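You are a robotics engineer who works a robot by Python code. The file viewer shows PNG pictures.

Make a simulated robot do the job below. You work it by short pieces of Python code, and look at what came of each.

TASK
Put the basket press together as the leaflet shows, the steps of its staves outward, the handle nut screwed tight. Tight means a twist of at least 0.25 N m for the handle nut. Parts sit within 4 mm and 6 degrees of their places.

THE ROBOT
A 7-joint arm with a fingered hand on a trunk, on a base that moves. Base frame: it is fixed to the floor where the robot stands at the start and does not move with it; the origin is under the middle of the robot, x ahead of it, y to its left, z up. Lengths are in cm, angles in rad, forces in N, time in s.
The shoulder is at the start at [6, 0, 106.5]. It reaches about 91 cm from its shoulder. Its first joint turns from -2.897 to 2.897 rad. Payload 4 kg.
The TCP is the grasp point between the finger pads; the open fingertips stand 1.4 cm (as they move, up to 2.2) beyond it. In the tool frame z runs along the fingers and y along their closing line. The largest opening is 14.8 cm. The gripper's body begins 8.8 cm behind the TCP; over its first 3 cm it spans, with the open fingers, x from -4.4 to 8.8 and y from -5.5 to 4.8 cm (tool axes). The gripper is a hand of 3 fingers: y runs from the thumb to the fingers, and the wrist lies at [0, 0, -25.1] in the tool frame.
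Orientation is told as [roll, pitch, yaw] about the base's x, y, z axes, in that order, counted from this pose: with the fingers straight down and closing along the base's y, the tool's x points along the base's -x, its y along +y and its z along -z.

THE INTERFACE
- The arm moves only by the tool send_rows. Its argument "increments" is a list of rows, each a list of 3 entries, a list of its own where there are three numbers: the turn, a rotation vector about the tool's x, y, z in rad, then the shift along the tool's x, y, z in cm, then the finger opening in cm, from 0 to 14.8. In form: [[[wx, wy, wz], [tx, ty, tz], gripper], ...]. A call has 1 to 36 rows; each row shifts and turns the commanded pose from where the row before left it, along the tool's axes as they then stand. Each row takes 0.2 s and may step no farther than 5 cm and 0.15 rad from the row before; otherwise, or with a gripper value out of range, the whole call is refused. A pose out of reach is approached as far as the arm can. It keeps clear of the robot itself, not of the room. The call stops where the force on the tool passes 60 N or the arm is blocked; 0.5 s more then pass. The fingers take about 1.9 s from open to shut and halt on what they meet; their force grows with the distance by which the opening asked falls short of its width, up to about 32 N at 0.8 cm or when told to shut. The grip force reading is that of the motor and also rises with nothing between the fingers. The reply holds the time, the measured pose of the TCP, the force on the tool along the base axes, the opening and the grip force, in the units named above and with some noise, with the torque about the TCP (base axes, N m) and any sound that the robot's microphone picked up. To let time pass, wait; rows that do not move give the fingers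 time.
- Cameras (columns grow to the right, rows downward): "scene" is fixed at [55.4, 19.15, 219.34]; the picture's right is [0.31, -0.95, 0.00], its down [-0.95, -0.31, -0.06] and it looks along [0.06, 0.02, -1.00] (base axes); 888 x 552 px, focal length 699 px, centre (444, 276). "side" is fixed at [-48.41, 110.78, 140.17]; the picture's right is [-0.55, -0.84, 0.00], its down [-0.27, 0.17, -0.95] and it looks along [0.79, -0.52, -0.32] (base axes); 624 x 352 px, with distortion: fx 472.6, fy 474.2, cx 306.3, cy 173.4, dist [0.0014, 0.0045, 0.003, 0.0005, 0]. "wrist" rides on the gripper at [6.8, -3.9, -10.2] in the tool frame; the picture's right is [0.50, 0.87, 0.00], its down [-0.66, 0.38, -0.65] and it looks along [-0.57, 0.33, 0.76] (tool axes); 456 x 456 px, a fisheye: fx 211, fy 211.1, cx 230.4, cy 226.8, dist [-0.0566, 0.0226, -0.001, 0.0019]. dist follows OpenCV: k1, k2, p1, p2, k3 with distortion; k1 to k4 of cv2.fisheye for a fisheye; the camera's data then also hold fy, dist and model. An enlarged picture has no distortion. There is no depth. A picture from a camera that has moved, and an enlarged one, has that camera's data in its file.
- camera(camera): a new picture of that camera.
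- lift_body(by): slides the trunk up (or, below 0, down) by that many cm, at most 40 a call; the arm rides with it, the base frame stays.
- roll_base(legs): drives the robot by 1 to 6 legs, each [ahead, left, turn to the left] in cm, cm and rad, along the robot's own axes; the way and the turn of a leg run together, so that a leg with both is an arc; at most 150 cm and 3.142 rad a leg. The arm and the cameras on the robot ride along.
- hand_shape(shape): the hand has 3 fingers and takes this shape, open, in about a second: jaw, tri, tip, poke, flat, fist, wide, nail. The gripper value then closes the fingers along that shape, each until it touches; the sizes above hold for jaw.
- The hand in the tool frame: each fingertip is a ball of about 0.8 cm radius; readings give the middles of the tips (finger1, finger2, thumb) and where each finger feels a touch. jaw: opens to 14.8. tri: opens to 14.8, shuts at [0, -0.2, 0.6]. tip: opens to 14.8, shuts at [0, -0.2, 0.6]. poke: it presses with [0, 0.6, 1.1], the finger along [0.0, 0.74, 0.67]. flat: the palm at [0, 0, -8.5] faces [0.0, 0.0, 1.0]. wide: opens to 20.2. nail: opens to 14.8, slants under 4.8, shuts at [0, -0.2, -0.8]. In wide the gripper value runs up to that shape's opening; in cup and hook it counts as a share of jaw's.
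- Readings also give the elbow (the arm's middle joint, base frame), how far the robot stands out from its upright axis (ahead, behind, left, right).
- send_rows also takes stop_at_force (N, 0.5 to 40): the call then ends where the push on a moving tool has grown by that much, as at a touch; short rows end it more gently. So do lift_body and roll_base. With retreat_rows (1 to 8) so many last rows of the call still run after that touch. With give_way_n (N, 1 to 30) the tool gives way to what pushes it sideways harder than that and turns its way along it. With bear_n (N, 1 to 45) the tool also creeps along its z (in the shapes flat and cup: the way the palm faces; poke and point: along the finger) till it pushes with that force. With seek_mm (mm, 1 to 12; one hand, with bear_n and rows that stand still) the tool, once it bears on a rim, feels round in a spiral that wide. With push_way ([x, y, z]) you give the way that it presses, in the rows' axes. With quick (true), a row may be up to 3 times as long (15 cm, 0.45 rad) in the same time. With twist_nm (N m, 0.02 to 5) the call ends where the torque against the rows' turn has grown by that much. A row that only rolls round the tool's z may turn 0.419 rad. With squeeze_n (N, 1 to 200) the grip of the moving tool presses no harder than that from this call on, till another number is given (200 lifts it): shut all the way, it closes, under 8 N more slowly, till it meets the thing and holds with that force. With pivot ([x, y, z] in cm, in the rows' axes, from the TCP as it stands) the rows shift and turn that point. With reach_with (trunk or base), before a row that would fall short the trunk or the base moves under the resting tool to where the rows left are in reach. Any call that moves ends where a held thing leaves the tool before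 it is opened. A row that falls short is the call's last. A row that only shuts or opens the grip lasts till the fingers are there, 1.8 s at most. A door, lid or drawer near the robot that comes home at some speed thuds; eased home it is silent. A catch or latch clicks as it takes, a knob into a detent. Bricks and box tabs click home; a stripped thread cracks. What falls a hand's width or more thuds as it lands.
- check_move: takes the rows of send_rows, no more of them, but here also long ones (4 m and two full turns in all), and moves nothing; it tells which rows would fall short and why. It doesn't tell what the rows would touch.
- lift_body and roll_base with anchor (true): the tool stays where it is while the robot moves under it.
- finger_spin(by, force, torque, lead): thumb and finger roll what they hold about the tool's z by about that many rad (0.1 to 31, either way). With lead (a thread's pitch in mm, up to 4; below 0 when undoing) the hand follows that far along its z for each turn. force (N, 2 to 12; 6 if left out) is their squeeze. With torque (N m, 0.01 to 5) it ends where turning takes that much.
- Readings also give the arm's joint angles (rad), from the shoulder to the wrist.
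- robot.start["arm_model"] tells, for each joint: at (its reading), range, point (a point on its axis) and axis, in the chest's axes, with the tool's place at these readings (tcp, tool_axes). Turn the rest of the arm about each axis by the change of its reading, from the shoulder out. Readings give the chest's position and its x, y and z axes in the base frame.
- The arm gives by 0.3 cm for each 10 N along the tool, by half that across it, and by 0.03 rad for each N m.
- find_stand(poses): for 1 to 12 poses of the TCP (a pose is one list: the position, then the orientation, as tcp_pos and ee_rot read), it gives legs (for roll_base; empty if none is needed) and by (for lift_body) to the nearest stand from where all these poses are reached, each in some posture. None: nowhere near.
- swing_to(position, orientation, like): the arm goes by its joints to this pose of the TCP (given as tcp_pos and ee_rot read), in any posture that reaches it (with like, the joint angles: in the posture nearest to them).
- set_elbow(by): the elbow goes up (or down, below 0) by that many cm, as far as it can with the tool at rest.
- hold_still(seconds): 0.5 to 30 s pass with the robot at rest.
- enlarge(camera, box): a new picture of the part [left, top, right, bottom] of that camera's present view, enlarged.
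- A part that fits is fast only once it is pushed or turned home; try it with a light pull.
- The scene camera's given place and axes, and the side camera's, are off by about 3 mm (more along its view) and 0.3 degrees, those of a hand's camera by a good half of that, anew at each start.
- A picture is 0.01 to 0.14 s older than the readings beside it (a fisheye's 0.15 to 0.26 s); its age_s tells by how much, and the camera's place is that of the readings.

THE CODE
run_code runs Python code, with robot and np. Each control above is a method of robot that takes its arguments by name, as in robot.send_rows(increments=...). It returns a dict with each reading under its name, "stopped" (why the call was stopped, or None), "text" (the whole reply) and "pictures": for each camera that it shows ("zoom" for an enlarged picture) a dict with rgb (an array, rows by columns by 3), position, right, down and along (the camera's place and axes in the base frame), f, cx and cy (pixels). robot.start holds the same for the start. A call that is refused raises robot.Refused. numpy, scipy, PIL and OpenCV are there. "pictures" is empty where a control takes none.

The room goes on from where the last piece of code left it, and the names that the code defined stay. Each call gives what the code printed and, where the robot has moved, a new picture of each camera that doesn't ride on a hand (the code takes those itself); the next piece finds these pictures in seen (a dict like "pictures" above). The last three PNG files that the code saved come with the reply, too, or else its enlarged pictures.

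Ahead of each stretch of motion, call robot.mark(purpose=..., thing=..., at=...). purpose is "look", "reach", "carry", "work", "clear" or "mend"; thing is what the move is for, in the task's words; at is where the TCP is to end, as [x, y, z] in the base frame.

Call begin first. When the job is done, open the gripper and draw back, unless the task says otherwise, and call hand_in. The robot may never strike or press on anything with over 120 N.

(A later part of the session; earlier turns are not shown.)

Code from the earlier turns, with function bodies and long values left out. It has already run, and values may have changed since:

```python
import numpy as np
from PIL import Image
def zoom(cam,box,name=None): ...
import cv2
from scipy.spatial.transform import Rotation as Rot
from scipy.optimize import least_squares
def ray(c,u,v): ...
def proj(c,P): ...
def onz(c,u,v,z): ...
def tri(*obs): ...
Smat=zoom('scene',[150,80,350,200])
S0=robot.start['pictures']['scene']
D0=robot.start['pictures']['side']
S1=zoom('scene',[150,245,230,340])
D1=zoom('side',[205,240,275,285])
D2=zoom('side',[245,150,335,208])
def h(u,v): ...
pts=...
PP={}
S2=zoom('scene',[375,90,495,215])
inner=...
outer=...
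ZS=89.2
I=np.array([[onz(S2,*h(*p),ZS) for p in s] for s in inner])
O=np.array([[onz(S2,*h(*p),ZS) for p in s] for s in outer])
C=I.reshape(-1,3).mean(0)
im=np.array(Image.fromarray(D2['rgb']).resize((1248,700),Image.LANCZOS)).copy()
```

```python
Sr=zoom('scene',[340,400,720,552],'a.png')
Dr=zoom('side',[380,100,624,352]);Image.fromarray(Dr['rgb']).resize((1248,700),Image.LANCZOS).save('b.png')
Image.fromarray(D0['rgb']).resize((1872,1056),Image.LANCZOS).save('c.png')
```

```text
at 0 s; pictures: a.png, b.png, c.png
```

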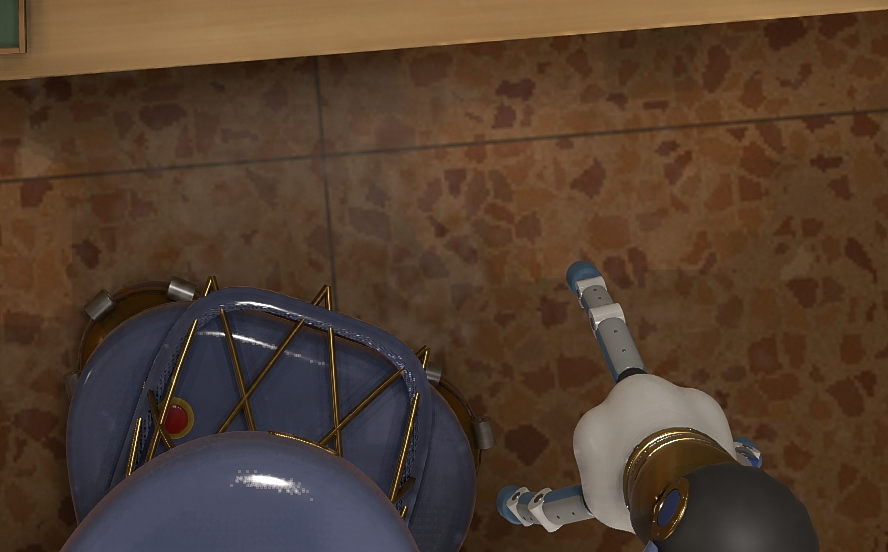

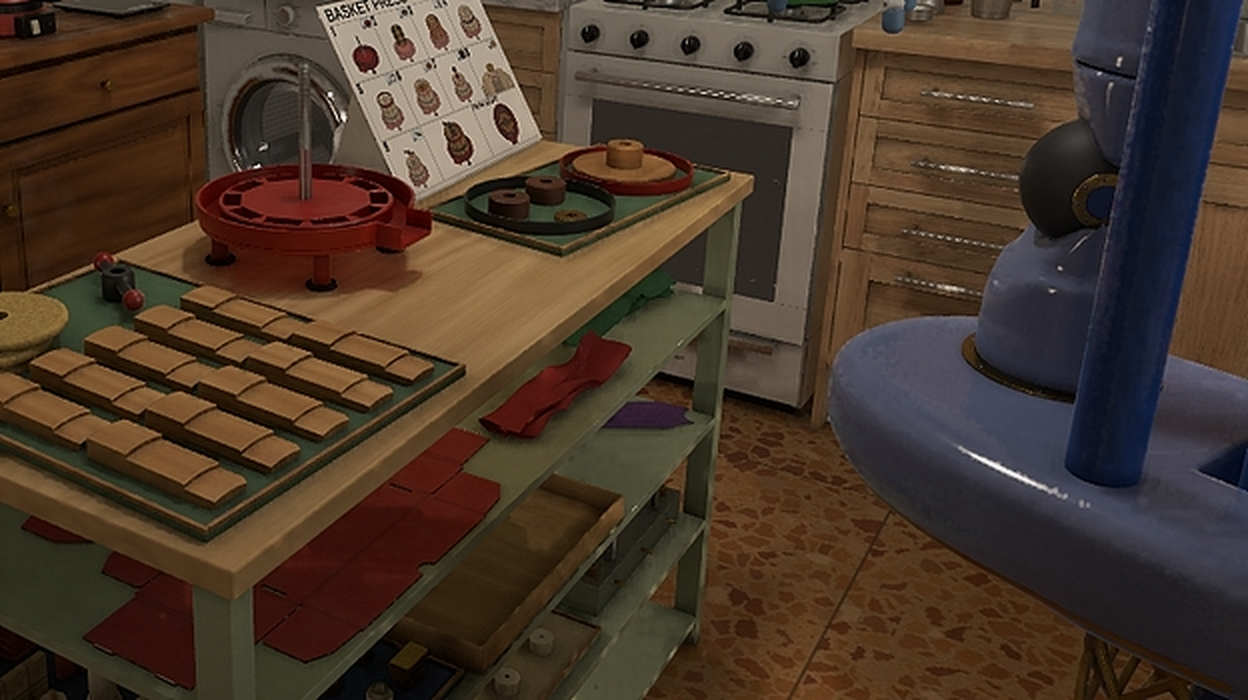

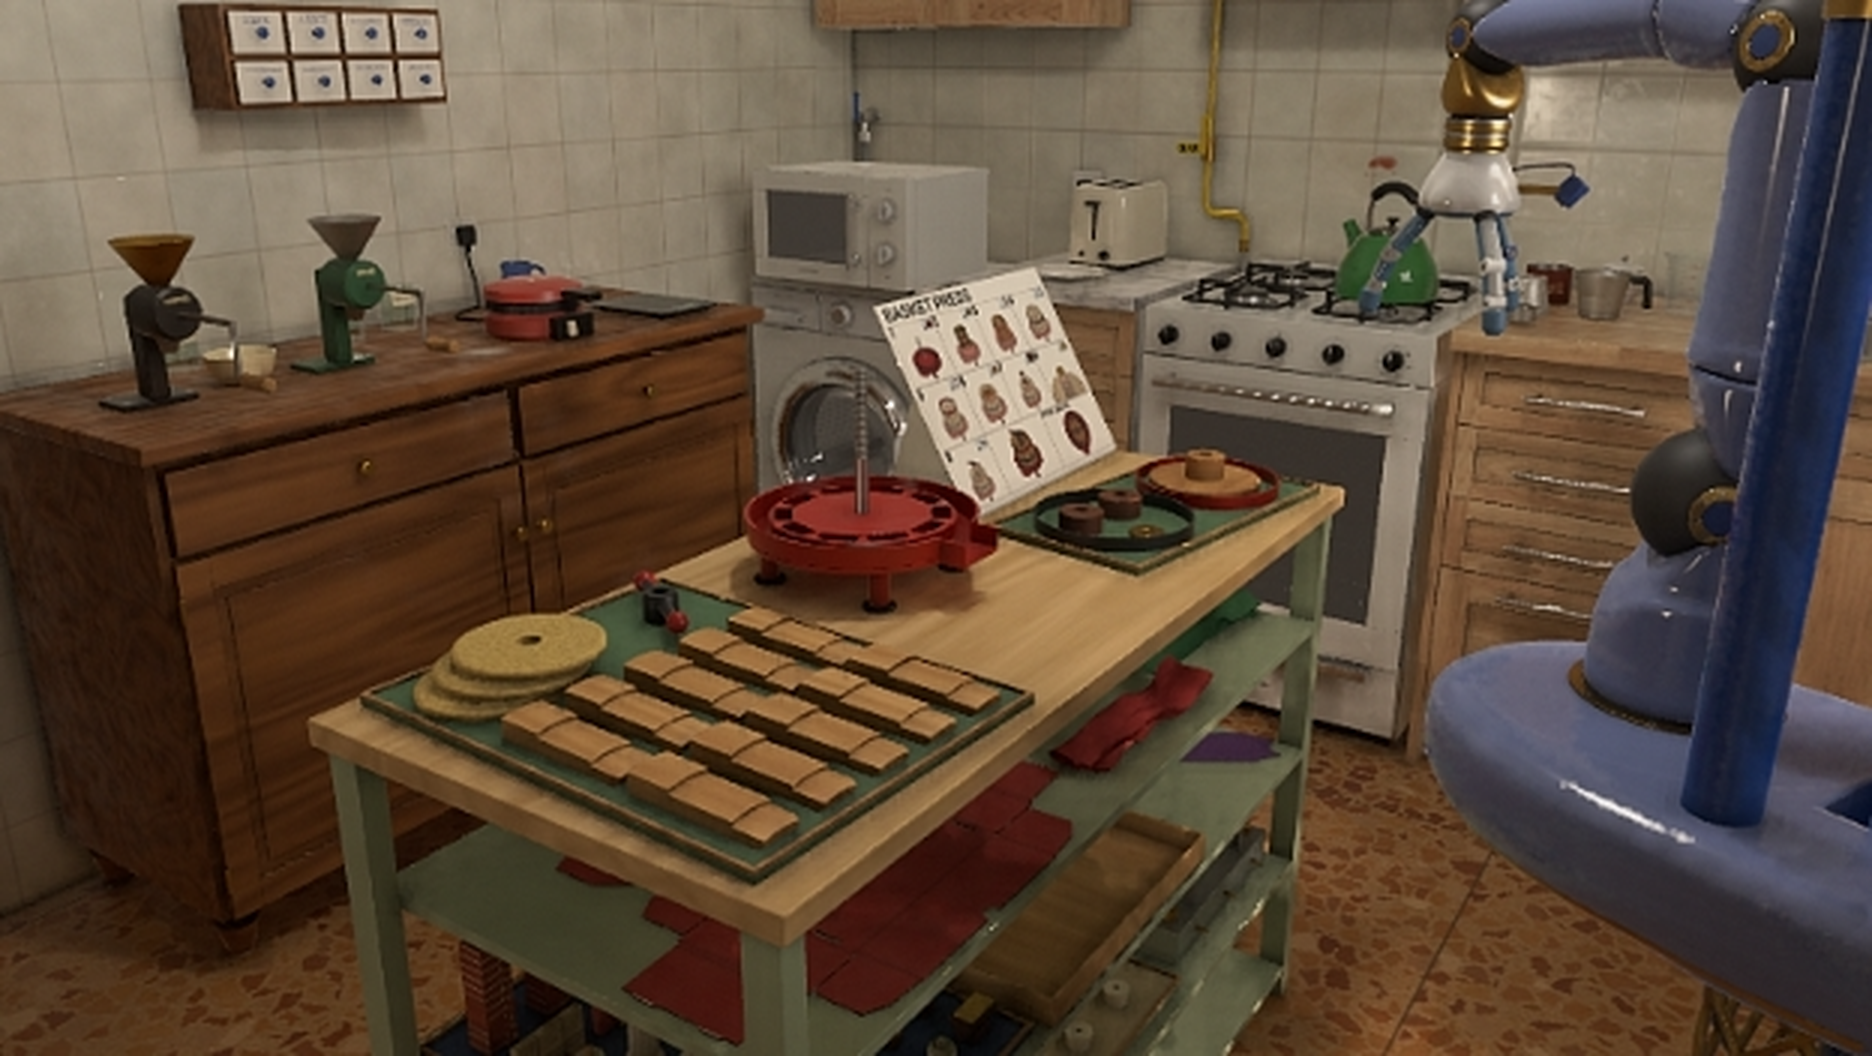

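```python
for name,uv,zs in [('platform front',(320,445),(82,85,88)),('platform',(255,431),(85,)),('platform',(370,478),(85,)),('platform',(415,545),(85,)),('platform',(150,462),(85,)),('platform',(62,550),(85,)),('strut',(328,285),(20,35,50)),('strut',(212,277),(20,35,50)),('strut',(428,346),(20,35,50)),('rim',(300,297),(20,35,50)),('wheel',(180,278),(5,10)),('wheel',(440,366),(5,10)),('wheel',(495,430),(5,10)),('wheel',(90,300),(5,10))]:
    print(name,[onz(Sr,*uv,z_) for z_ in zs])
print('fingers', [onz(Sr,*uv,115.4) for uv in [(581,276),(513,505),(748,452)]], np.array(robot.start['tcp_pos'])+np.array([[7.05,4.1,-.6],[-7.09,4.1,-.6],[0,-8.1,-.6]]))
for uv in [(236,950),(112,880)]: print('cab',onz(D0,uv[0]/3,uv[1]/3,0))
Tc=[onz(S0,*uv,82) for uv in [(149.5,365),(780,315),(135,86)]];print(Tc)
AM=robot.start['arm_model']
Q0=np.array(AM['at']);PT=np.array(AM['point']);AX=np.array(AM['axis']);AX/=np.linalg.norm(AX,axis=1)[:,None];RG=np.array(AM['range'])
def fk(q,all=False):
    R=np.eye(3);t=np.zeros(3);ps=[];ax=[]
    for i in range(7):
        ps.append(R@PT[i]+t);ax.append(R@AX[i])
        Ri=Rot.from_rotvec(AX[i]*(q[i]-Q0[i])).as_matrix()
        t=t+R@(PT[i]-Ri@PT[i]);R=R@Ri
    p=R@np.array(AM['tcp'])+t;Rt=R@np.array(AM['tool_axes']).T
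    return (p,Rt,np.array(ps),np.array(ax)) if all else (p,Rt)
for q4 in [0.035,0.1,0.2,0.3,0.4,0.6,0.8]:
    q=Q0.copy();q[3]=q4;ps=fk(q,True)[2];print(q4,np.linalg.norm(ps[5]-ps[1]))
print(fk(np.zeros(7),True))
```

```text
platform front [array([22.86,  1.92, 82.  ]), array([23.57,  2.3 , 85.  ]), array([24.28,  2.68, 88.  ])]
platform [array([23.01,  7.64, 85.  ])]
platform [array([22.32, -2.34, 85.  ])]
platform [array([18.4 , -7.39, 85.  ])]
platform [array([18.06, 14.95, 85.  ])]
platform [array([ 9.27, 19.53, 85.  ])]
strut [array([26.52, -0.98, 20.  ]), array([28.7 ,  0.53, 35.  ]), array([30.87,  2.05, 50.  ])]
strut [array([23.12, 12.63, 20.  ]), array([25.55, 13.12, 35.  ]), array([27.98, 13.61, 50.  ])]
strut [array([ 23.32, -14.64,  20.  ]), array([ 25.73, -12.1 ,  35.  ]), array([28.15, -9.56, 50.  ])]
rim [array([24.12,  1.79, 20.  ]), array([26.47,  3.1 , 35.  ]), array([28.83,  4.41, 50.  ])]
wheel [array([19.29, 16.04,  5.  ]), array([20.13, 16.12, 10.  ])]
wheel [array([ 18.95, -19.43,   5.  ]), array([ 19.8 , -18.53,  10.  ])]
wheel [array([ 13.38, -28.63,   5.  ]), array([ 14.36, -27.52,  10.  ])]
wheel [array([13.02, 26.27,  5.  ]), array([14.01, 26.1 , 10.  ])]
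fingers [array([ 45.78,  -6.32, 115.4 ]), array([ 30.98,  -6.47, 115.4 ]), array([ 38.61, -19.47, 115.4 ])] [[ 45.39  -6.06 115.36]
 [ 31.25  -6.06 115.36]
 [ 38.34 -18.26 115.36]]
cab [178.85  95.07   0.  ]
cab [213.37 109.98   0.  ]
[array([28.97, 71.08, 82.  ]), array([ 76.28, -43.4 ,  82.  ]), array([80.47, 92.29, 82.  ])]
0.035 66.11722595865184
0.1 66.28195370391667
0.2 66.3987024707662
0.3 66.34955427565139
0.4 66.13463210873607
0.6 65.21003071216255
0.8 63.63414807709816
(array([ 6.01, -0.01, 91.09]), array([[-0., -1.,  0.],
       [ 1., -0., -0.],
       [ 0.,  0.,  1.]]), array([[  6.  ,   0.  , -16.17],
       [  6.  ,   0.  ,   0.02],
       [  6.  ,  -0.  ,  10.12],
       [  9.65,  -0.  ,  33.68],
       [  6.  ,  -0.  ,  44.03],
       [  6.  ,  -0.01,  66.02],
       [  6.  ,  -0.01,  73.02]]), array([[ 0.,  0., -1.],
       [ 0.,  1.,  0.],
       [-0., -0.,  1.],
       [ 0.,  1.,  0.],
       [ 0., -0.,  1.],
       [-0.,  1.,  0.],
       [ 0., -0.,  1.]]))
at 0 s; pictures: none, as the robot has not moved
```

```python
W0=robot.camera(camera='wrist')['pictures']['wrist']
Wz=zoom('wrist',[215,0,365,130],'a.png')
Wz2=zoom('wrist',[100,110,300,230],'b.png')
for uv in [(328,285),(212,277),(428,346)]:
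    print([proj(Wz,onz(Sr,*uv,z_))[0] for z_ in (15,25,35,45)])
print({k:v for k,v in Wz.items() if k!='rgb'})
```

```text
[array([ 59.89, 259.69]), array([ 62.91, 265.93]), array([ 66.46, 273.28]), array([ 70.72, 282.07])]
[array([ 90.5 , 271.45]), array([ 94.29, 277.83]), array([ 98.73, 285.33]), array([104.04, 294.27])]
[array([ 35.82, 226.97]), array([ 38.35, 232.72]), array([ 41.34, 239.52]), array([ 44.93, 247.7 ])]
{'position': array([ 31.53, -14.01, 126.17]), 'right': array([-0.5 ,  0.87, -0.  ]), 'down': array([0.66, 0.38, 0.65]), 'along': array([ 0.57,  0.33, -0.76]), 'f': 199.8, 'cx': 27.4, 'cy': 428.3, 'age_s': 0.201}
at 0 s; pictures: a.png, b.png
```

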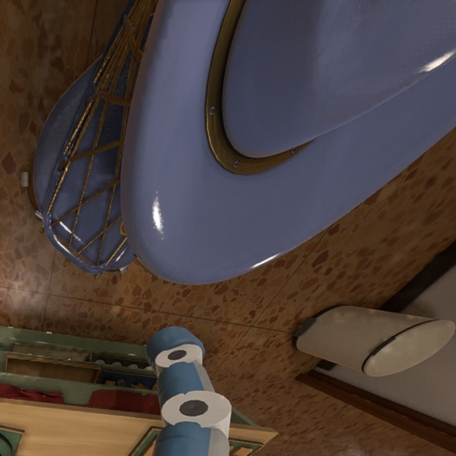

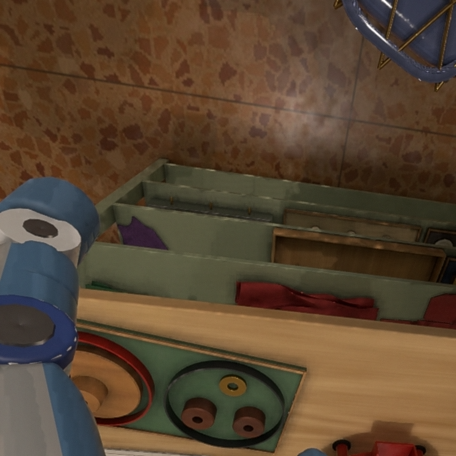

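```python
from scipy.ndimage import map_coordinates,gaussian_filter
def circ3(c,uvs,z):
    P=np.array([onz(c,u,v,z) for u,v in uvs])[:,:2]
    A=np.c_[2*P,np.ones(len(P))];s=np.linalg.lstsq(A,(P**2).sum(1),rcond=None)[0]
    r=np.sqrt(s[2]+s[0]**2+s[1]**2);return np.array([s[0],s[1],z]),round(float(r),3)
def fitcirc(c,C,r,w=0.3,a0=0,a1=360,n=90,sig=0.8):
    im=gaussian_filter(c['rgb'].astype(float),(sig,sig,0));C=np.array(C,float)
    for it in range(3):
        an=np.radians(np.linspace(a0,a1,n,endpoint=False));rs=np.linspace(r-w,r+w,41);pts=[]
        for a in an:
            P=C+np.outer(rs,[np.cos(a),np.sin(a),0]);uv=proj(c,P)
            if uv.min()<1 or uv[:,0].max()>im.shape[1]-2 or uv[:,1].max()>im.shape[0]-2: continue
            v=np.stack([map_coordinates(im[...,k],[uv[:,1],uv[:,0]],order=1) for k in range(3)],1)
            g=np.linalg.norm(np.gradient(v,axis=0),axis=1);i=np.argmax(g[1:-1])+1
            pts.append(P[i,:2])
        pts=np.array(pts)
        s=least_squares(lambda x:np.hypot(*(pts-x[:2]).T)-x[2],[C[0],C[1],r],loss='cauchy',f_scale=0.03)
        C[:2]=s.x[:2];r=s.x[2];w*=0.7
    return C,round(float(r),3),round(float(np.median(np.abs(s.fun))),3)
TH=np.radians(22.45);U=np.array([np.cos(TH),np.sin(TH),0]);V=np.array([-np.sin(TH),np.cos(TH),0]);Z=np.array([0,0,1.])
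def uv(P): return np.array([P[0]*U[0]+P[1]*U[1],P[0]*V[0]+P[1]*V[1],P[2]])
def xyz(u,v,z): return u*U+v*V+z*Z
def rep(n,c,uvs,z,w=0.15):
    C,r=circ3(c,uvs,z);C2,r2,e=fitcirc(c,C,r,w);print(n,C,r,'|',C2,r2,e,uv(C2))
rep('mat3',Smat,[(123,230),(290,62),(456,225),(290,388)],85.6)
rep('mat3 hole',Smat,[(258,221),(312,221),(285,194),(285,248)],86.1)
print('mat2',circ3(Smat,[(84,235),(110,140),(150,100),(130,345),(200,388)],84.4),'mat1',circ3(Smat,[(44,240),(70,150),(130,98),(90,355),(200,403)],83.2))
SK=zoom('scene',[535,178,655,292],'a.png');SR=zoom('scene',[645,186,765,300],'b.png')
# shelf edges: planes through each camera
def edge(c1,p1,p2):
    o,d=ray(c1,*p1);_,e=ray(c1,*p2);return o,d,e
def line_uz(obs):
    A=[];b=[]
    for c,p in obs:
        o,d=ray(c,*p);o=uv(o);d=uv(d);n=np.array([d[2],-d[0]]);n/=np.linalg.norm(n);A.append(n);b.append(n@[o[0],o[2]])
    return np.linalg.lstsq(np.array(A),np.array(b),rcond=None)[0]
print('top edge',line_uz([(Wz2,(300,312)),(Dr,h(500,378))]))
print('shelf1',line_uz([(Wz2,(250,257)),(Dr,h(600,406))]))
print('shelf2',line_uz([(Wz2,(250,222)),(Dr,h(650,485))]))
print('shelf3',line_uz([(Wz2,(250,196)),(Dr,h(650,585))]))
print('shelf4',line_uz([(Wz2,(250,176)),(Dr,h(660,672))]))
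```

```text
mat3 [76.7  72.76 85.6 ] 7.26 | [76.71 72.83 85.6 ] 7.261 0.028 [98.71 38.01 85.6 ]
mat3 hole [76.71 72.79 86.1 ] 1.186 | [76.71 72.82 86.1 ] 1.202 0.009 [98.71 38.01 86.1 ]
mat2 (array([76.22, 74.76, 84.4 ]), 7.427) mat1 (array([75.38, 76.91, 83.2 ]), 7.393)
top edge [50.1  85.13]
shelf1 [48.66 73.69]
shelf2 [52.66 48.82]
shelf3 [53.01 30.74]
shelf4 [54.16  8.69]
at 0 s; pictures: a.png, b.png
```

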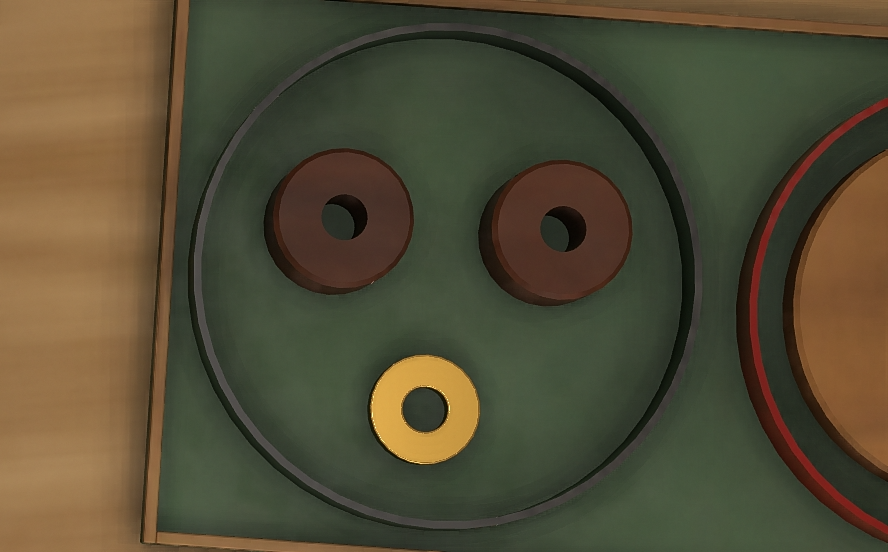

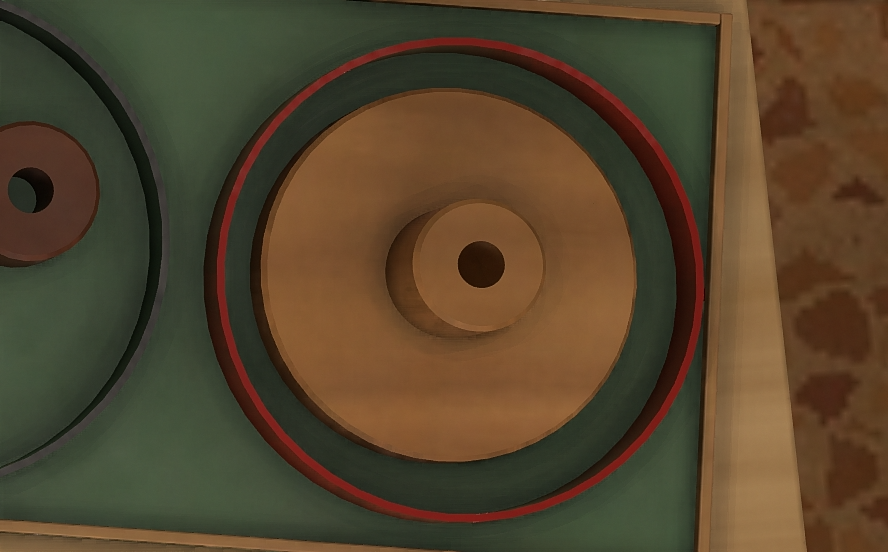

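```python
print(uv(onz(Wz2,163,160,0)),uv(onz(Dr,*h(697,643),0)),uv(onz(Wz2,300,312,82)),uv(onz(Dr,*h(500,378),82)))
Dl=zoom('side',[370,150,470,345]); Image.fromarray(Dl['rgb']).resize((1248,700),Image.LANCZOS).save('a.png')
im=np.array(Image.fromarray(Wz2['rgb']).resize((912,912),Image.LANCZOS)).copy()
for u_,col in [(54,(255,0,0)),(56,(0,255,0))]:
  for z_ in [0,82]:
    p=proj(Wz2,[xyz(u_,v_,z_) for v_ in np.arange(-69,56,4)])*2+.5
    for q in p: cv2.circle(im,tuple(np.round(q).astype(int)),2,col,-1)
Image.fromarray(im).save('b.png')
print('black in',circ3(SK,[(204,280),(440,31),(694,280),(450,520)],84.5),'out',circ3(SK,[(195,280),(440,23),(703,280),(450,529)],84.5))
print('red in',circ3(SR,[(226,280),(450,46),(696,280),(470,514)],84.5),'out',circ3(SR,[(218,280),(450,38),(704,280),(470,522)],84.5))
rep('plate',SR,[(261,275),(445,88),(637,275),(455,461)],84)
rep('hub',SR,[(412,265),(480,199),(547,265),(480,333)],87.4,.08)
rep('hubhole',SR,[(458,264),(481,241),(505,264),(481,288)],87.4)
rep('b1',SK,[(275,217),(345,149),(414,217),(345,287)],85.3,.08);rep('b1h',SK,[(322,217),(345,194),(368,217),(345,240)],85.3)
rep('b2',SK,[(494,228),(563,160),(633,228),(563,298)],85.3,.08);rep('b2h',SK,[(541,228),(563,205),(586,228),(563,251)],85.3)
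rep('w',SK,[(371,409),(425,355),(480,409),(425,464)],83.3,.08);rep('wh',SK,[(402,409),(425,386),(448,409),(425,433)],83.3)
```

```text
[ 55.36 -67.19   0.  ] [ 55.61 -65.85   0.  ] [ 52.11 -22.98  82.  ] [53.09 14.01 82.  ]
black in (array([79.85, -3.94, 84.5 ]), 9.835) out (array([79.84, -3.94, 84.5 ]), 10.186)
red in (array([ 84.9, -25.2,  84.5]), 9.412) out (array([ 84.91, -25.2 ,  84.5 ]), 9.733)
plate [ 85.06 -24.85  84.  ] 7.544 | [ 85.08 -24.8   84.  ] 7.547 0.008 [ 69.16 -55.41  84.  ]
hub [ 84.99 -24.79  87.4 ] 2.642 | [ 85.04 -24.74  87.4 ] 2.615 0.007 [ 69.15 -55.34  87.4 ]
hubhole [ 85.07 -24.85  87.4 ] 0.924 | [ 85.09 -24.81  87.4 ] 0.921 0.005 [ 69.16 -55.42  87.4 ]
b1 [80.59  0.83 85.3 ] 2.77 | [80.59  0.9  85.3 ] 2.798 0.009 [ 74.83 -29.95  85.3 ]
b1h [80.63  0.82 85.3 ] 0.92 | [80.64  0.87 85.3 ] 0.919 0.004 [ 74.86 -29.99  85.3 ]
b2 [82.86 -7.61 85.3 ] 2.77 | [82.83 -7.53 85.3 ] 2.803 0.008 [ 73.68 -38.59  85.3 ]
b2h [82.89 -7.6  85.3 ] 0.91 | [82.87 -7.58 85.3 ] 0.915 0.006 [ 73.7  -38.65  85.3 ]
w [74.55 -4.86 83.3 ] 2.201 | [74.56 -4.79 83.3 ] 2.18 0.015 [ 67.08 -32.9   83.3 ]
wh [74.54 -4.85 83.3 ] 0.939 | [74.56 -4.81 83.3 ] 0.937 0.011 [ 67.07 -32.91  83.3 ]
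at 0 s; pictures: a.png, b.png
```

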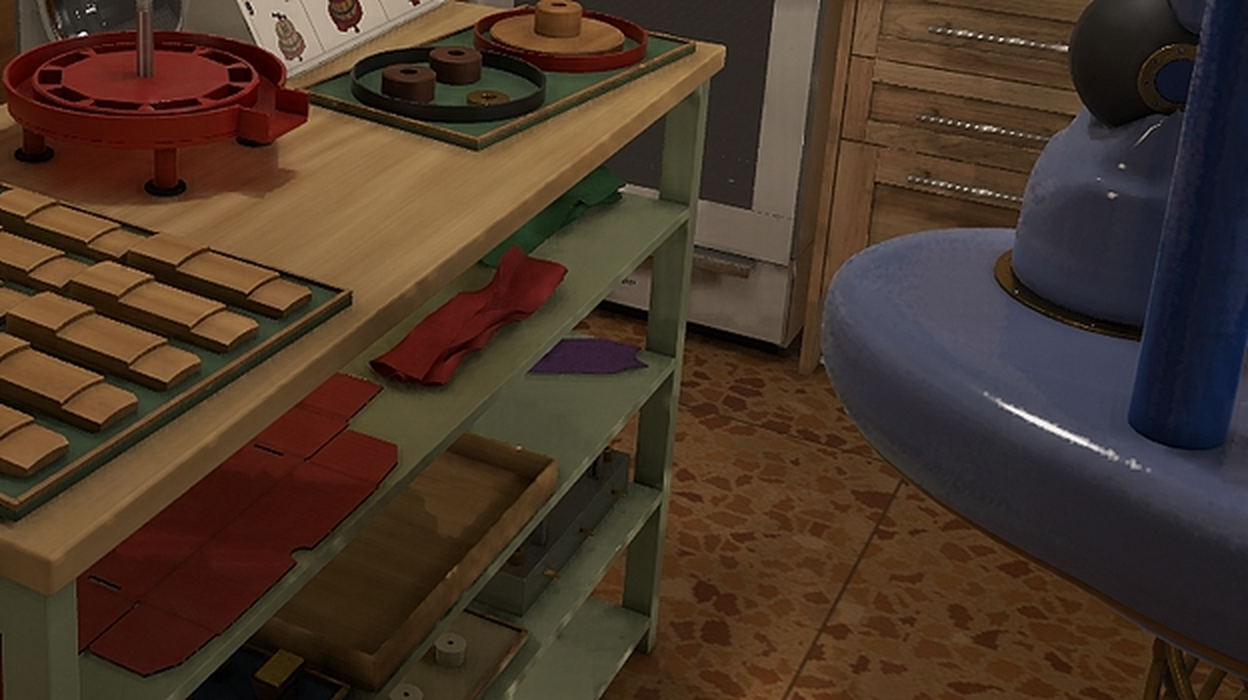

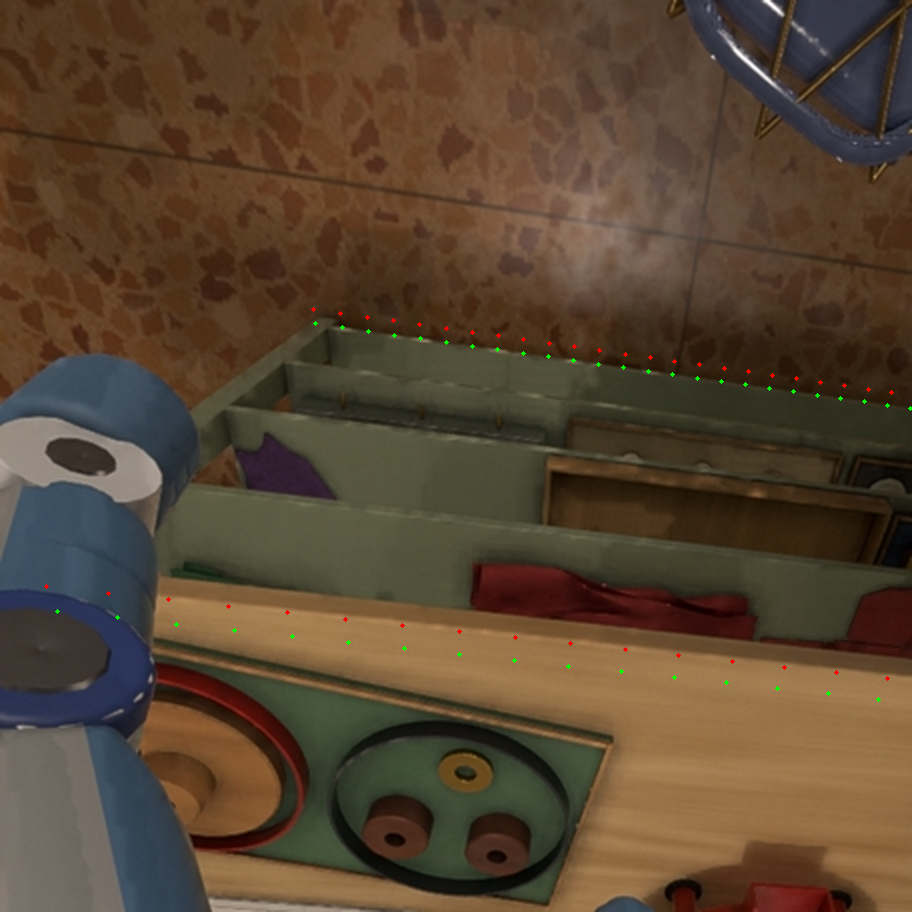

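```python
R0=np.diag([-1.,1,-1])
def Rof(e): return Rot.from_euler('xyz',e).as_matrix()@R0
def eof(R): return Rot.from_matrix(R@R0).as_euler('xyz')
def rv(v): return Rot.from_rotvec(np.array(v,float)).as_matrix()
def lg(R): return Rot.from_matrix(R).as_rotvec()
def Rdown(yawdeg): return rv(Z*(TH+np.radians(yawdeg)))@R0   # yaw counted from the table frame
last=robot.start
def pose(r=None):
    r=r or last; return np.array(r['tcp_pos'],float),Rof(r['ee_rot'])
def row(p0,Ra,p1,Rb,g): return [lg(Ra.T@Rb).tolist(),(Ra.T@(p1-p0)).tolist(),float(g)]
p,R=pose()
for d in [63,64,65,65.5,66,66.4]:
    r=robot.check_move(increments=[row(p,R,np.array([6+d,0,106.4-25.1]),R0,14.8)])
    print(d,r['text'])
print(r.keys())
print(robot.find_stand(poses=[[76.7,72.8,86.2,0,0,0.39]])['text'])
print(robot.start['text'])
```

```text
63 every row is in reach
fingertips at the last pose, as now bent (base frame): [[61.9, 4.1, 80.8], [76.1, 4.1, 80.8], [69.0, -8.2, 80.8]]
64 every row is in reach
fingertips at the last pose, as now bent (base frame): [[62.9, 4.1, 80.8], [77.1, 4.1, 80.8], [70.0, -8.2, 80.8]]
65 every row is in reach
fingertips at the last pose, as now bent (base frame): [[63.9, 4.1, 80.8], [78.1, 4.1, 80.8], [71.0, -8.2, 80.8]]
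65.5 every row is in reach
fingertips at the last pose, as now bent (base frame): [[64.4, 4.1, 80.8], [78.6, 4.1, 80.8], [71.5, -8.2, 80.8]]
66 every row is in reach
fingertips at the last pose, as now bent (base frame): [[64.9, 4.1, 80.8], [79.1, 4.1, 80.8], [72.0, -8.2, 80.8]]
66.4 every row is in reach
fingertips at the last pose, as now bent (base frame): [[65.3, 4.1, 80.8], [79.5, 4.1, 80.8], [72.4, -8.2, 80.8]]
dict_keys(['stopped', 'text', 'every row is in reach', 'fingertips at the last pose, as now bent (base frame)', 'pictures'])
legs: [[30.0, 105.0, 0.0]]
by: 0.0
time_s: 0.0
tcp_pos: [38.34, -10.16, 115.96]
ee_rot: [-0.001, 0.001, 0.001]
contact_force: [-0.8, -0.3, -0.7]
ft_torque: [0.01, -0.01, 0.04]
gripper_width: 14.79
grip_force: 0.0
shape: jaw
fingertips: [[7.09, 4.1, 0.57], [-7.05, 4.11, 0.59], [0.02, -8.11, 0.61]]
joint angles: [-0.674, -0.117, -0.888, 1.728, -0.091, 1.487, -1.775]
elbow: [6.31, -3.05, 140.35]
trunk travel left (down, up): [-50.0, 9.0]
robot x, y, heading: [0.02, 0.29, -0.0]
stands out: [46.5, 28.5, 33.6, 26.1]
chest position: [-0.02, 0.02, 106.4]
chest axes: [[1.0, 0.0, 0.0], [0.0, 1.0, 0.0], [0.0, 0.0, 1.0]]
at 0 s; pictures: scene, side
```

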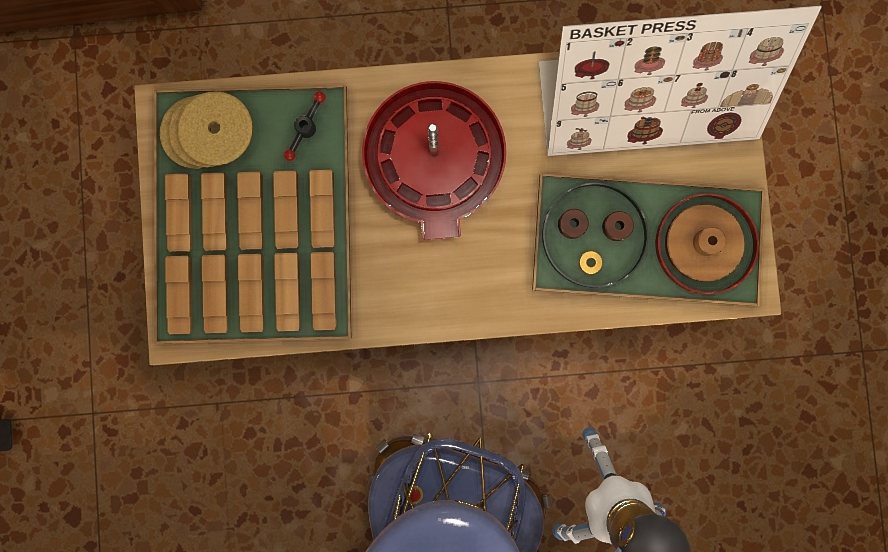

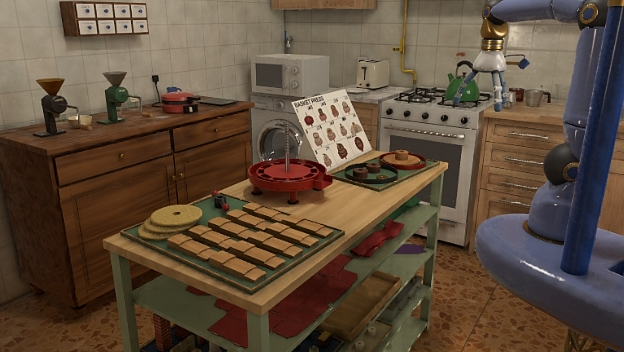

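```python
def show(r=None,extra=True):
    r=r or last
    p,R=pose(r);ch=np.array(r['chest position'],float);ca=np.array(r['chest axes'],float)
    print('t',r['time_s'],'stop:',r['stopped'],'| tcp',p,'uv',uv(p),'rot',np.array(r['ee_rot']).round(3).tolist(),'F',r['contact_force'],'T',r['ft_torque'],'w',r['gripper_width'],'gf',r['grip_force'])
    if extra:
        print('  tips',r['fingertips'],'q',r['joint angles'],'chest uv',uv(ch),'head',round(float(np.degrees(np.arctan2(ca[0,1],ca[0,0])-TH)),2),r['robot x, y, heading'])
    known={'stopped','text','time_s','tcp_pos','ee_rot','contact_force','ft_torque','gripper_width','grip_force','shape','fingertips','joint angles','elbow','trunk travel left (down, up)','robot x, y, heading','stands out','chest position','chest axes','pictures','arm_model'}
    for k in r:
        if k not in known: print('  >>',k,':',r[k])
def do(r,extra=True):
    global last
    last=r;show(r,extra);return r
def base_pose():
    ch=np.array(last['chest position'],float);return ch[:2],last['robot x, y, heading'][2]
def leg(u,v,head=None):
    b,h0=base_pose();h1=TH if head is None else head;dth=h1-h0
    d=xyz(u,v,0)[:2]-b;c,s=np.cos(h0),np.sin(h0);d=np.array([c*d[0]+s*d[1],-s*d[0]+c*d[1]])
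    if abs(dth)>1e-4:
        Vm=np.array([[np.sin(dth),-(1-np.cos(dth))],[1-np.cos(dth),np.sin(dth)]])/dth;d=np.linalg.solve(Vm,d)
    return [float(d[0]),float(d[1]),float(dth)]
def interp(a,b,t): return (a[0]+(b[0]-a[0])*t, a[1]@rv(lg(a[1].T@b[1])*t), a[2]+(b[2]-a[2])*t)
def dist(a,b,vs=4.5,ws=0.135): return max(np.linalg.norm(b[0]-a[0])/vs,np.linalg.norm(lg(a[1].T@b[1]))/ws,abs(b[2]-a[2])/1.6)
def path(wps,blend=0.45,speed=1.0,g0=None,start=None,ease=2.0,end_ease=None):
    # wps: (p,R,g[,blend]); returns rows and poses
    p,R=start or pose();W=[(p,R,G if g0 is None else g0)]+[(np.array(w[0],float),w[1],w[2]) for w in wps]
    bl=[w[3] if len(w)>3 else blend for w in wps]
    D=[W[0]]
    for i in range(1,len(W)-1):
        b=bl[i-1];l0=dist(W[i-1],W[i]);l1=dist(W[i],W[i+1]);m=b*min(l0,l1)*1.0
        t0=min(0.5,2*m/max(l0,1e-9)) if l0>l1 else b;t1=min(0.5,2*m/max(l1,1e-9)) if l1>l0 else b
        A=interp(W[i],W[i-1],t0);B=interp(W[i],W[i+1],t1);prev=D[-1]
        D+=[interp(prev,A,t) for t in np.linspace(0,1,25)[1:]]
        D+=[interp(interp(A,W[i],t),interp(W[i],B,t),t) for t in np.linspace(0,1,17)[1:]]
    prev=D[-1];D+=[interp(prev,W[-1],t) for t in np.linspace(0,1,25)[1:]]
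    s=np.r_[0,np.cumsum([dist(a,b)+1e-9 for a,b in zip(D,D[1:])])]/speed;L=s[-1]
    e1=end_ease or ease
    ss=np.linspace(0,L,400);mid=(ss[1:]+ss[:-1])/2
    vel=np.minimum(1,np.minimum(np.sqrt(2*mid/ease),np.sqrt(2*(L-mid)/e1)));tt=np.r_[0,np.cumsum(np.diff(ss)/vel)]
    n=max(1,int(np.ceil(tt[-1])));sk=np.interp(np.linspace(0,tt[-1],n+1)[1:],tt,ss)
    P=[W[0]]
    for x in sk:
        i=min(np.searchsorted(s,x,side='right')-1,len(D)-2);P.append(interp(D[i],D[i+1],min(1,(x-s[i])/(s[i+1]-s[i]))))
    return [row(a[0],a[1],b[0],b[1],b[2]) for a,b in zip(P,P[1:])],P
G=14.8
def move(wps,check=True,dry=False,extra=True,kw={},**k):
    global G
    rows,P=path(wps,**k)
    if check:
        t=robot.check_move(increments=rows[:36])['text']
        if not t.startswith('every row is in reach'):
            print('CHECK:',t)
            if check!='warn': raise RuntimeError('reach')
    if dry: print('ok',len(rows),'rows');return P
    while rows:
        r=do(robot.send_rows(increments=rows[:36],**kw),extra);G=rows[:36][-1][2];rows=rows[36:]
        if r['stopped']: break
    return r
MAT3=np.array([76.71,72.83,85.6])
robot.mark(purpose='reach',thing='top mat',at=(MAT3+[0,0,.6]).tolist())
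L=leg(25.3,37.5);print(L)
do(robot.roll_base(legs=[L]))
print(last['text'])
```

```text
[17.644560510798748, 41.95193548066637, 0.391826417072727]
t 3.0 stop: None | tcp [ 48.96  49.89 115.97] uv [ 64.3   27.41 115.97] rot [0.001, -0.001, 0.397] F [0.3, 0.2, -0.1] T [0.01, -0.01, 0.01] w 14.79 gf 0.2
  tips [[7.09, 4.1, 0.57], [-7.05, 4.11, 0.59], [0.02, -8.11, 0.61]] q [-0.674, -0.117, -0.888, 1.728, -0.091, 1.487, -1.775] chest uv [ 25.94  37.25 106.51] head 0.32 [10.28, 44.02, 0.396]
time_s: 3.0
tcp_pos: [48.96, 49.89, 115.97]
ee_rot: [0.001, -0.001, 0.397]
contact_force: [0.3, 0.2, -0.1]
ft_torque: [0.01, -0.01, 0.01]
gripper_width: 14.79
grip_force: 0.2
shape: jaw
fingertips: [[7.09, 4.1, 0.57], [-7.05, 4.11, 0.59], [0.02, -8.11, 0.61]]
joint angles: [-0.674, -0.117, -0.888, 1.728, -0.091, 1.487, -1.775]
elbow: [16.99, 44.05, 140.33]
trunk travel left (down, up): [-50.0, 9.0]
robot x, y, heading: [10.28, 44.02, 0.396]
stands out: [46.6, 34.1, 33.7, 30.6]
chest position: [9.75, 44.33, 106.51]
chest axes: [[0.9221, 0.3871, -0.0001], [-0.3871, 0.9221, -0.0003], [0.0, 0.0004, 1.0]]
at 3 s; pictures: scene, side
```

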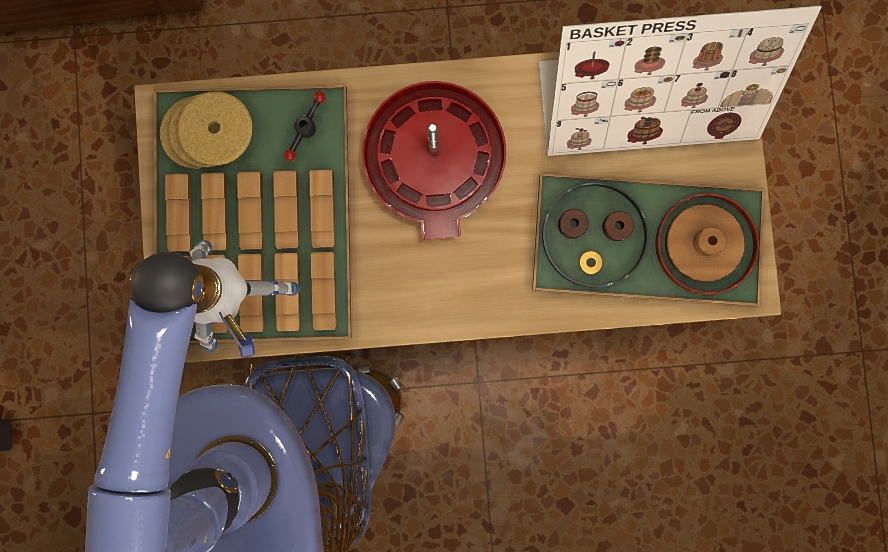

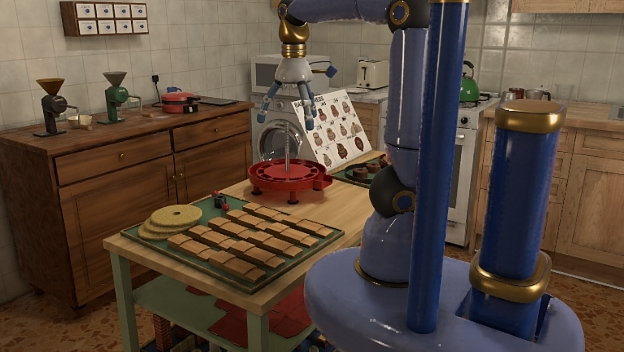

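```python
def wcam(): return robot.camera(camera='wrist')['pictures']['wrist']
def wz(P,half=40,name=None,scale=2,W=None):
    W=W or wcam();c=proj(W,P)[0]
    b=[c[0]-half,c[1]-half,c[0]+half,c[1]+half]
    sh=[max(0,-b[0])-max(0,b[2]-456),max(0,-b[1])-max(0,b[3]-456)]
    z=zoom('wrist',[int(round(b[0]+sh[0])),int(round(b[1]+sh[1])),int(round(b[2]+sh[0])),int(round(b[3]+sh[1]))])
    if name: sv(z['rgb'],name,scale)
    return z
def sv(im,name,scale=1):
    I=Image.fromarray(im)
    if scale!=1: I=I.resize((int(I.width*scale),int(I.height*scale)),Image.LANCZOS)
    I.save(name)
W1=wcam();sv(W1['rgb'],'a.png',2)
W1b=wz(xyz(54,25,60),60,'b.png',W=W1)
Sg=zoom('scene',[170,320,420,450],'c.png')
```

```text
at 3 s; pictures: a.png, b.png, c.png
```

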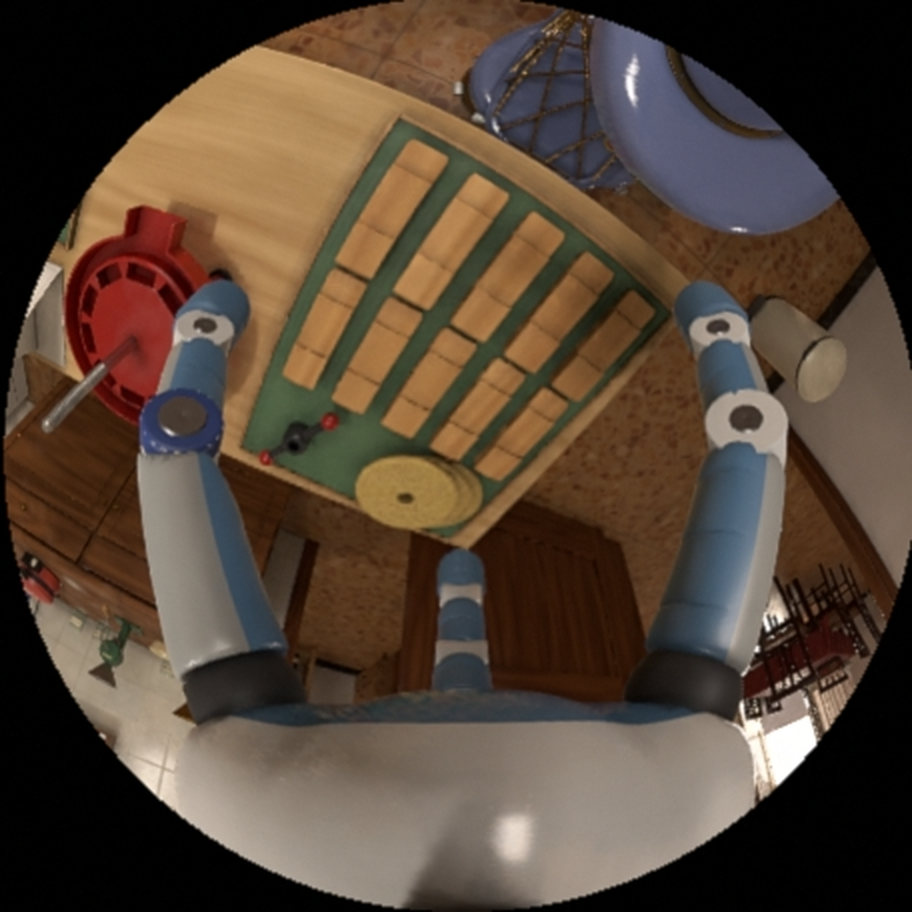

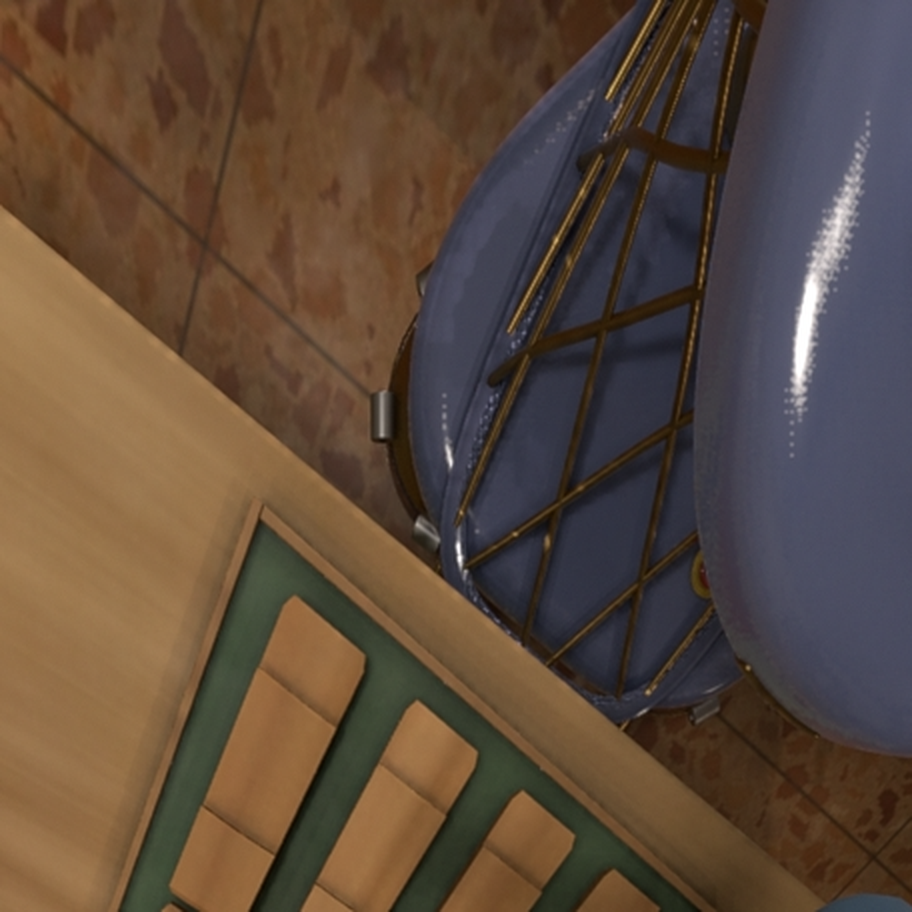

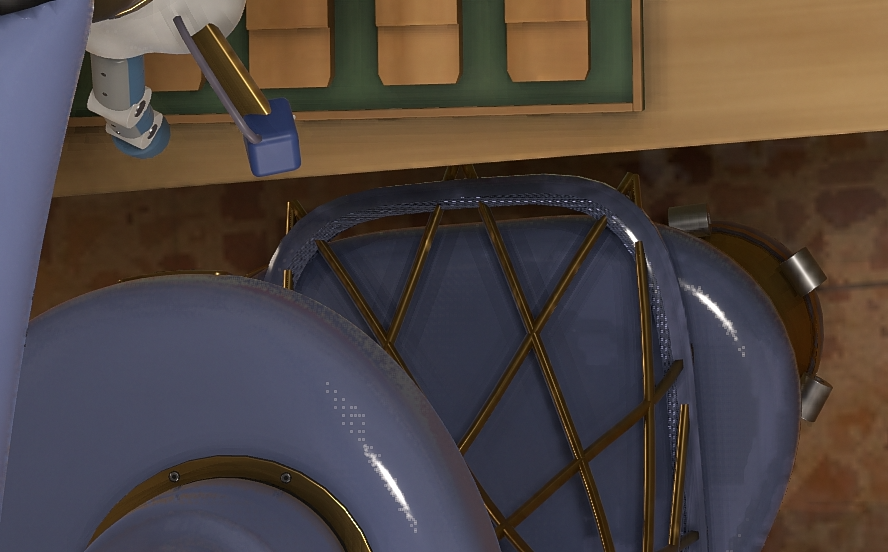

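```python
print(uv(onz(Sg,500,177,20)),uv(onz(Sg,500,177,30)),uv(onz(Sg,200,277,85)))
Wa=wz([84.6,30.6,97],62,W=W1);Wb=wz([79,66,85],60,W=W1);Wc=wz([45,60,83],95,W=W1)
sv(Wa['rgb'],'a.png',2);sv(Wb['rgb'],'b.png',2);sv(Wc['rgb'],'c.png',2)
for c,Ps in [(Wa,[[84.61,30.57,105.94],[84.5,30.5,89.2]]),(Wb,[[76.71,72.82,86.1],[82.82,56.85,85.7],[89.18,55.92,84.47],[76.41,57.79,84.54]])]:
    print(proj(c,Ps)*2+.5)
```

```text
[50.46 35.1  20.  ] [50.86 33.17 30.  ] [49.02 38.95 85.  ]
[[107.83 433.16]
 [226.18 377.69]]
[[666.53 526.11]
 [270.95 358.63]
 [164.55 397.66]
 [407.47 275.56]]
at 3 s; pictures: a.png, b.png, c.png
```

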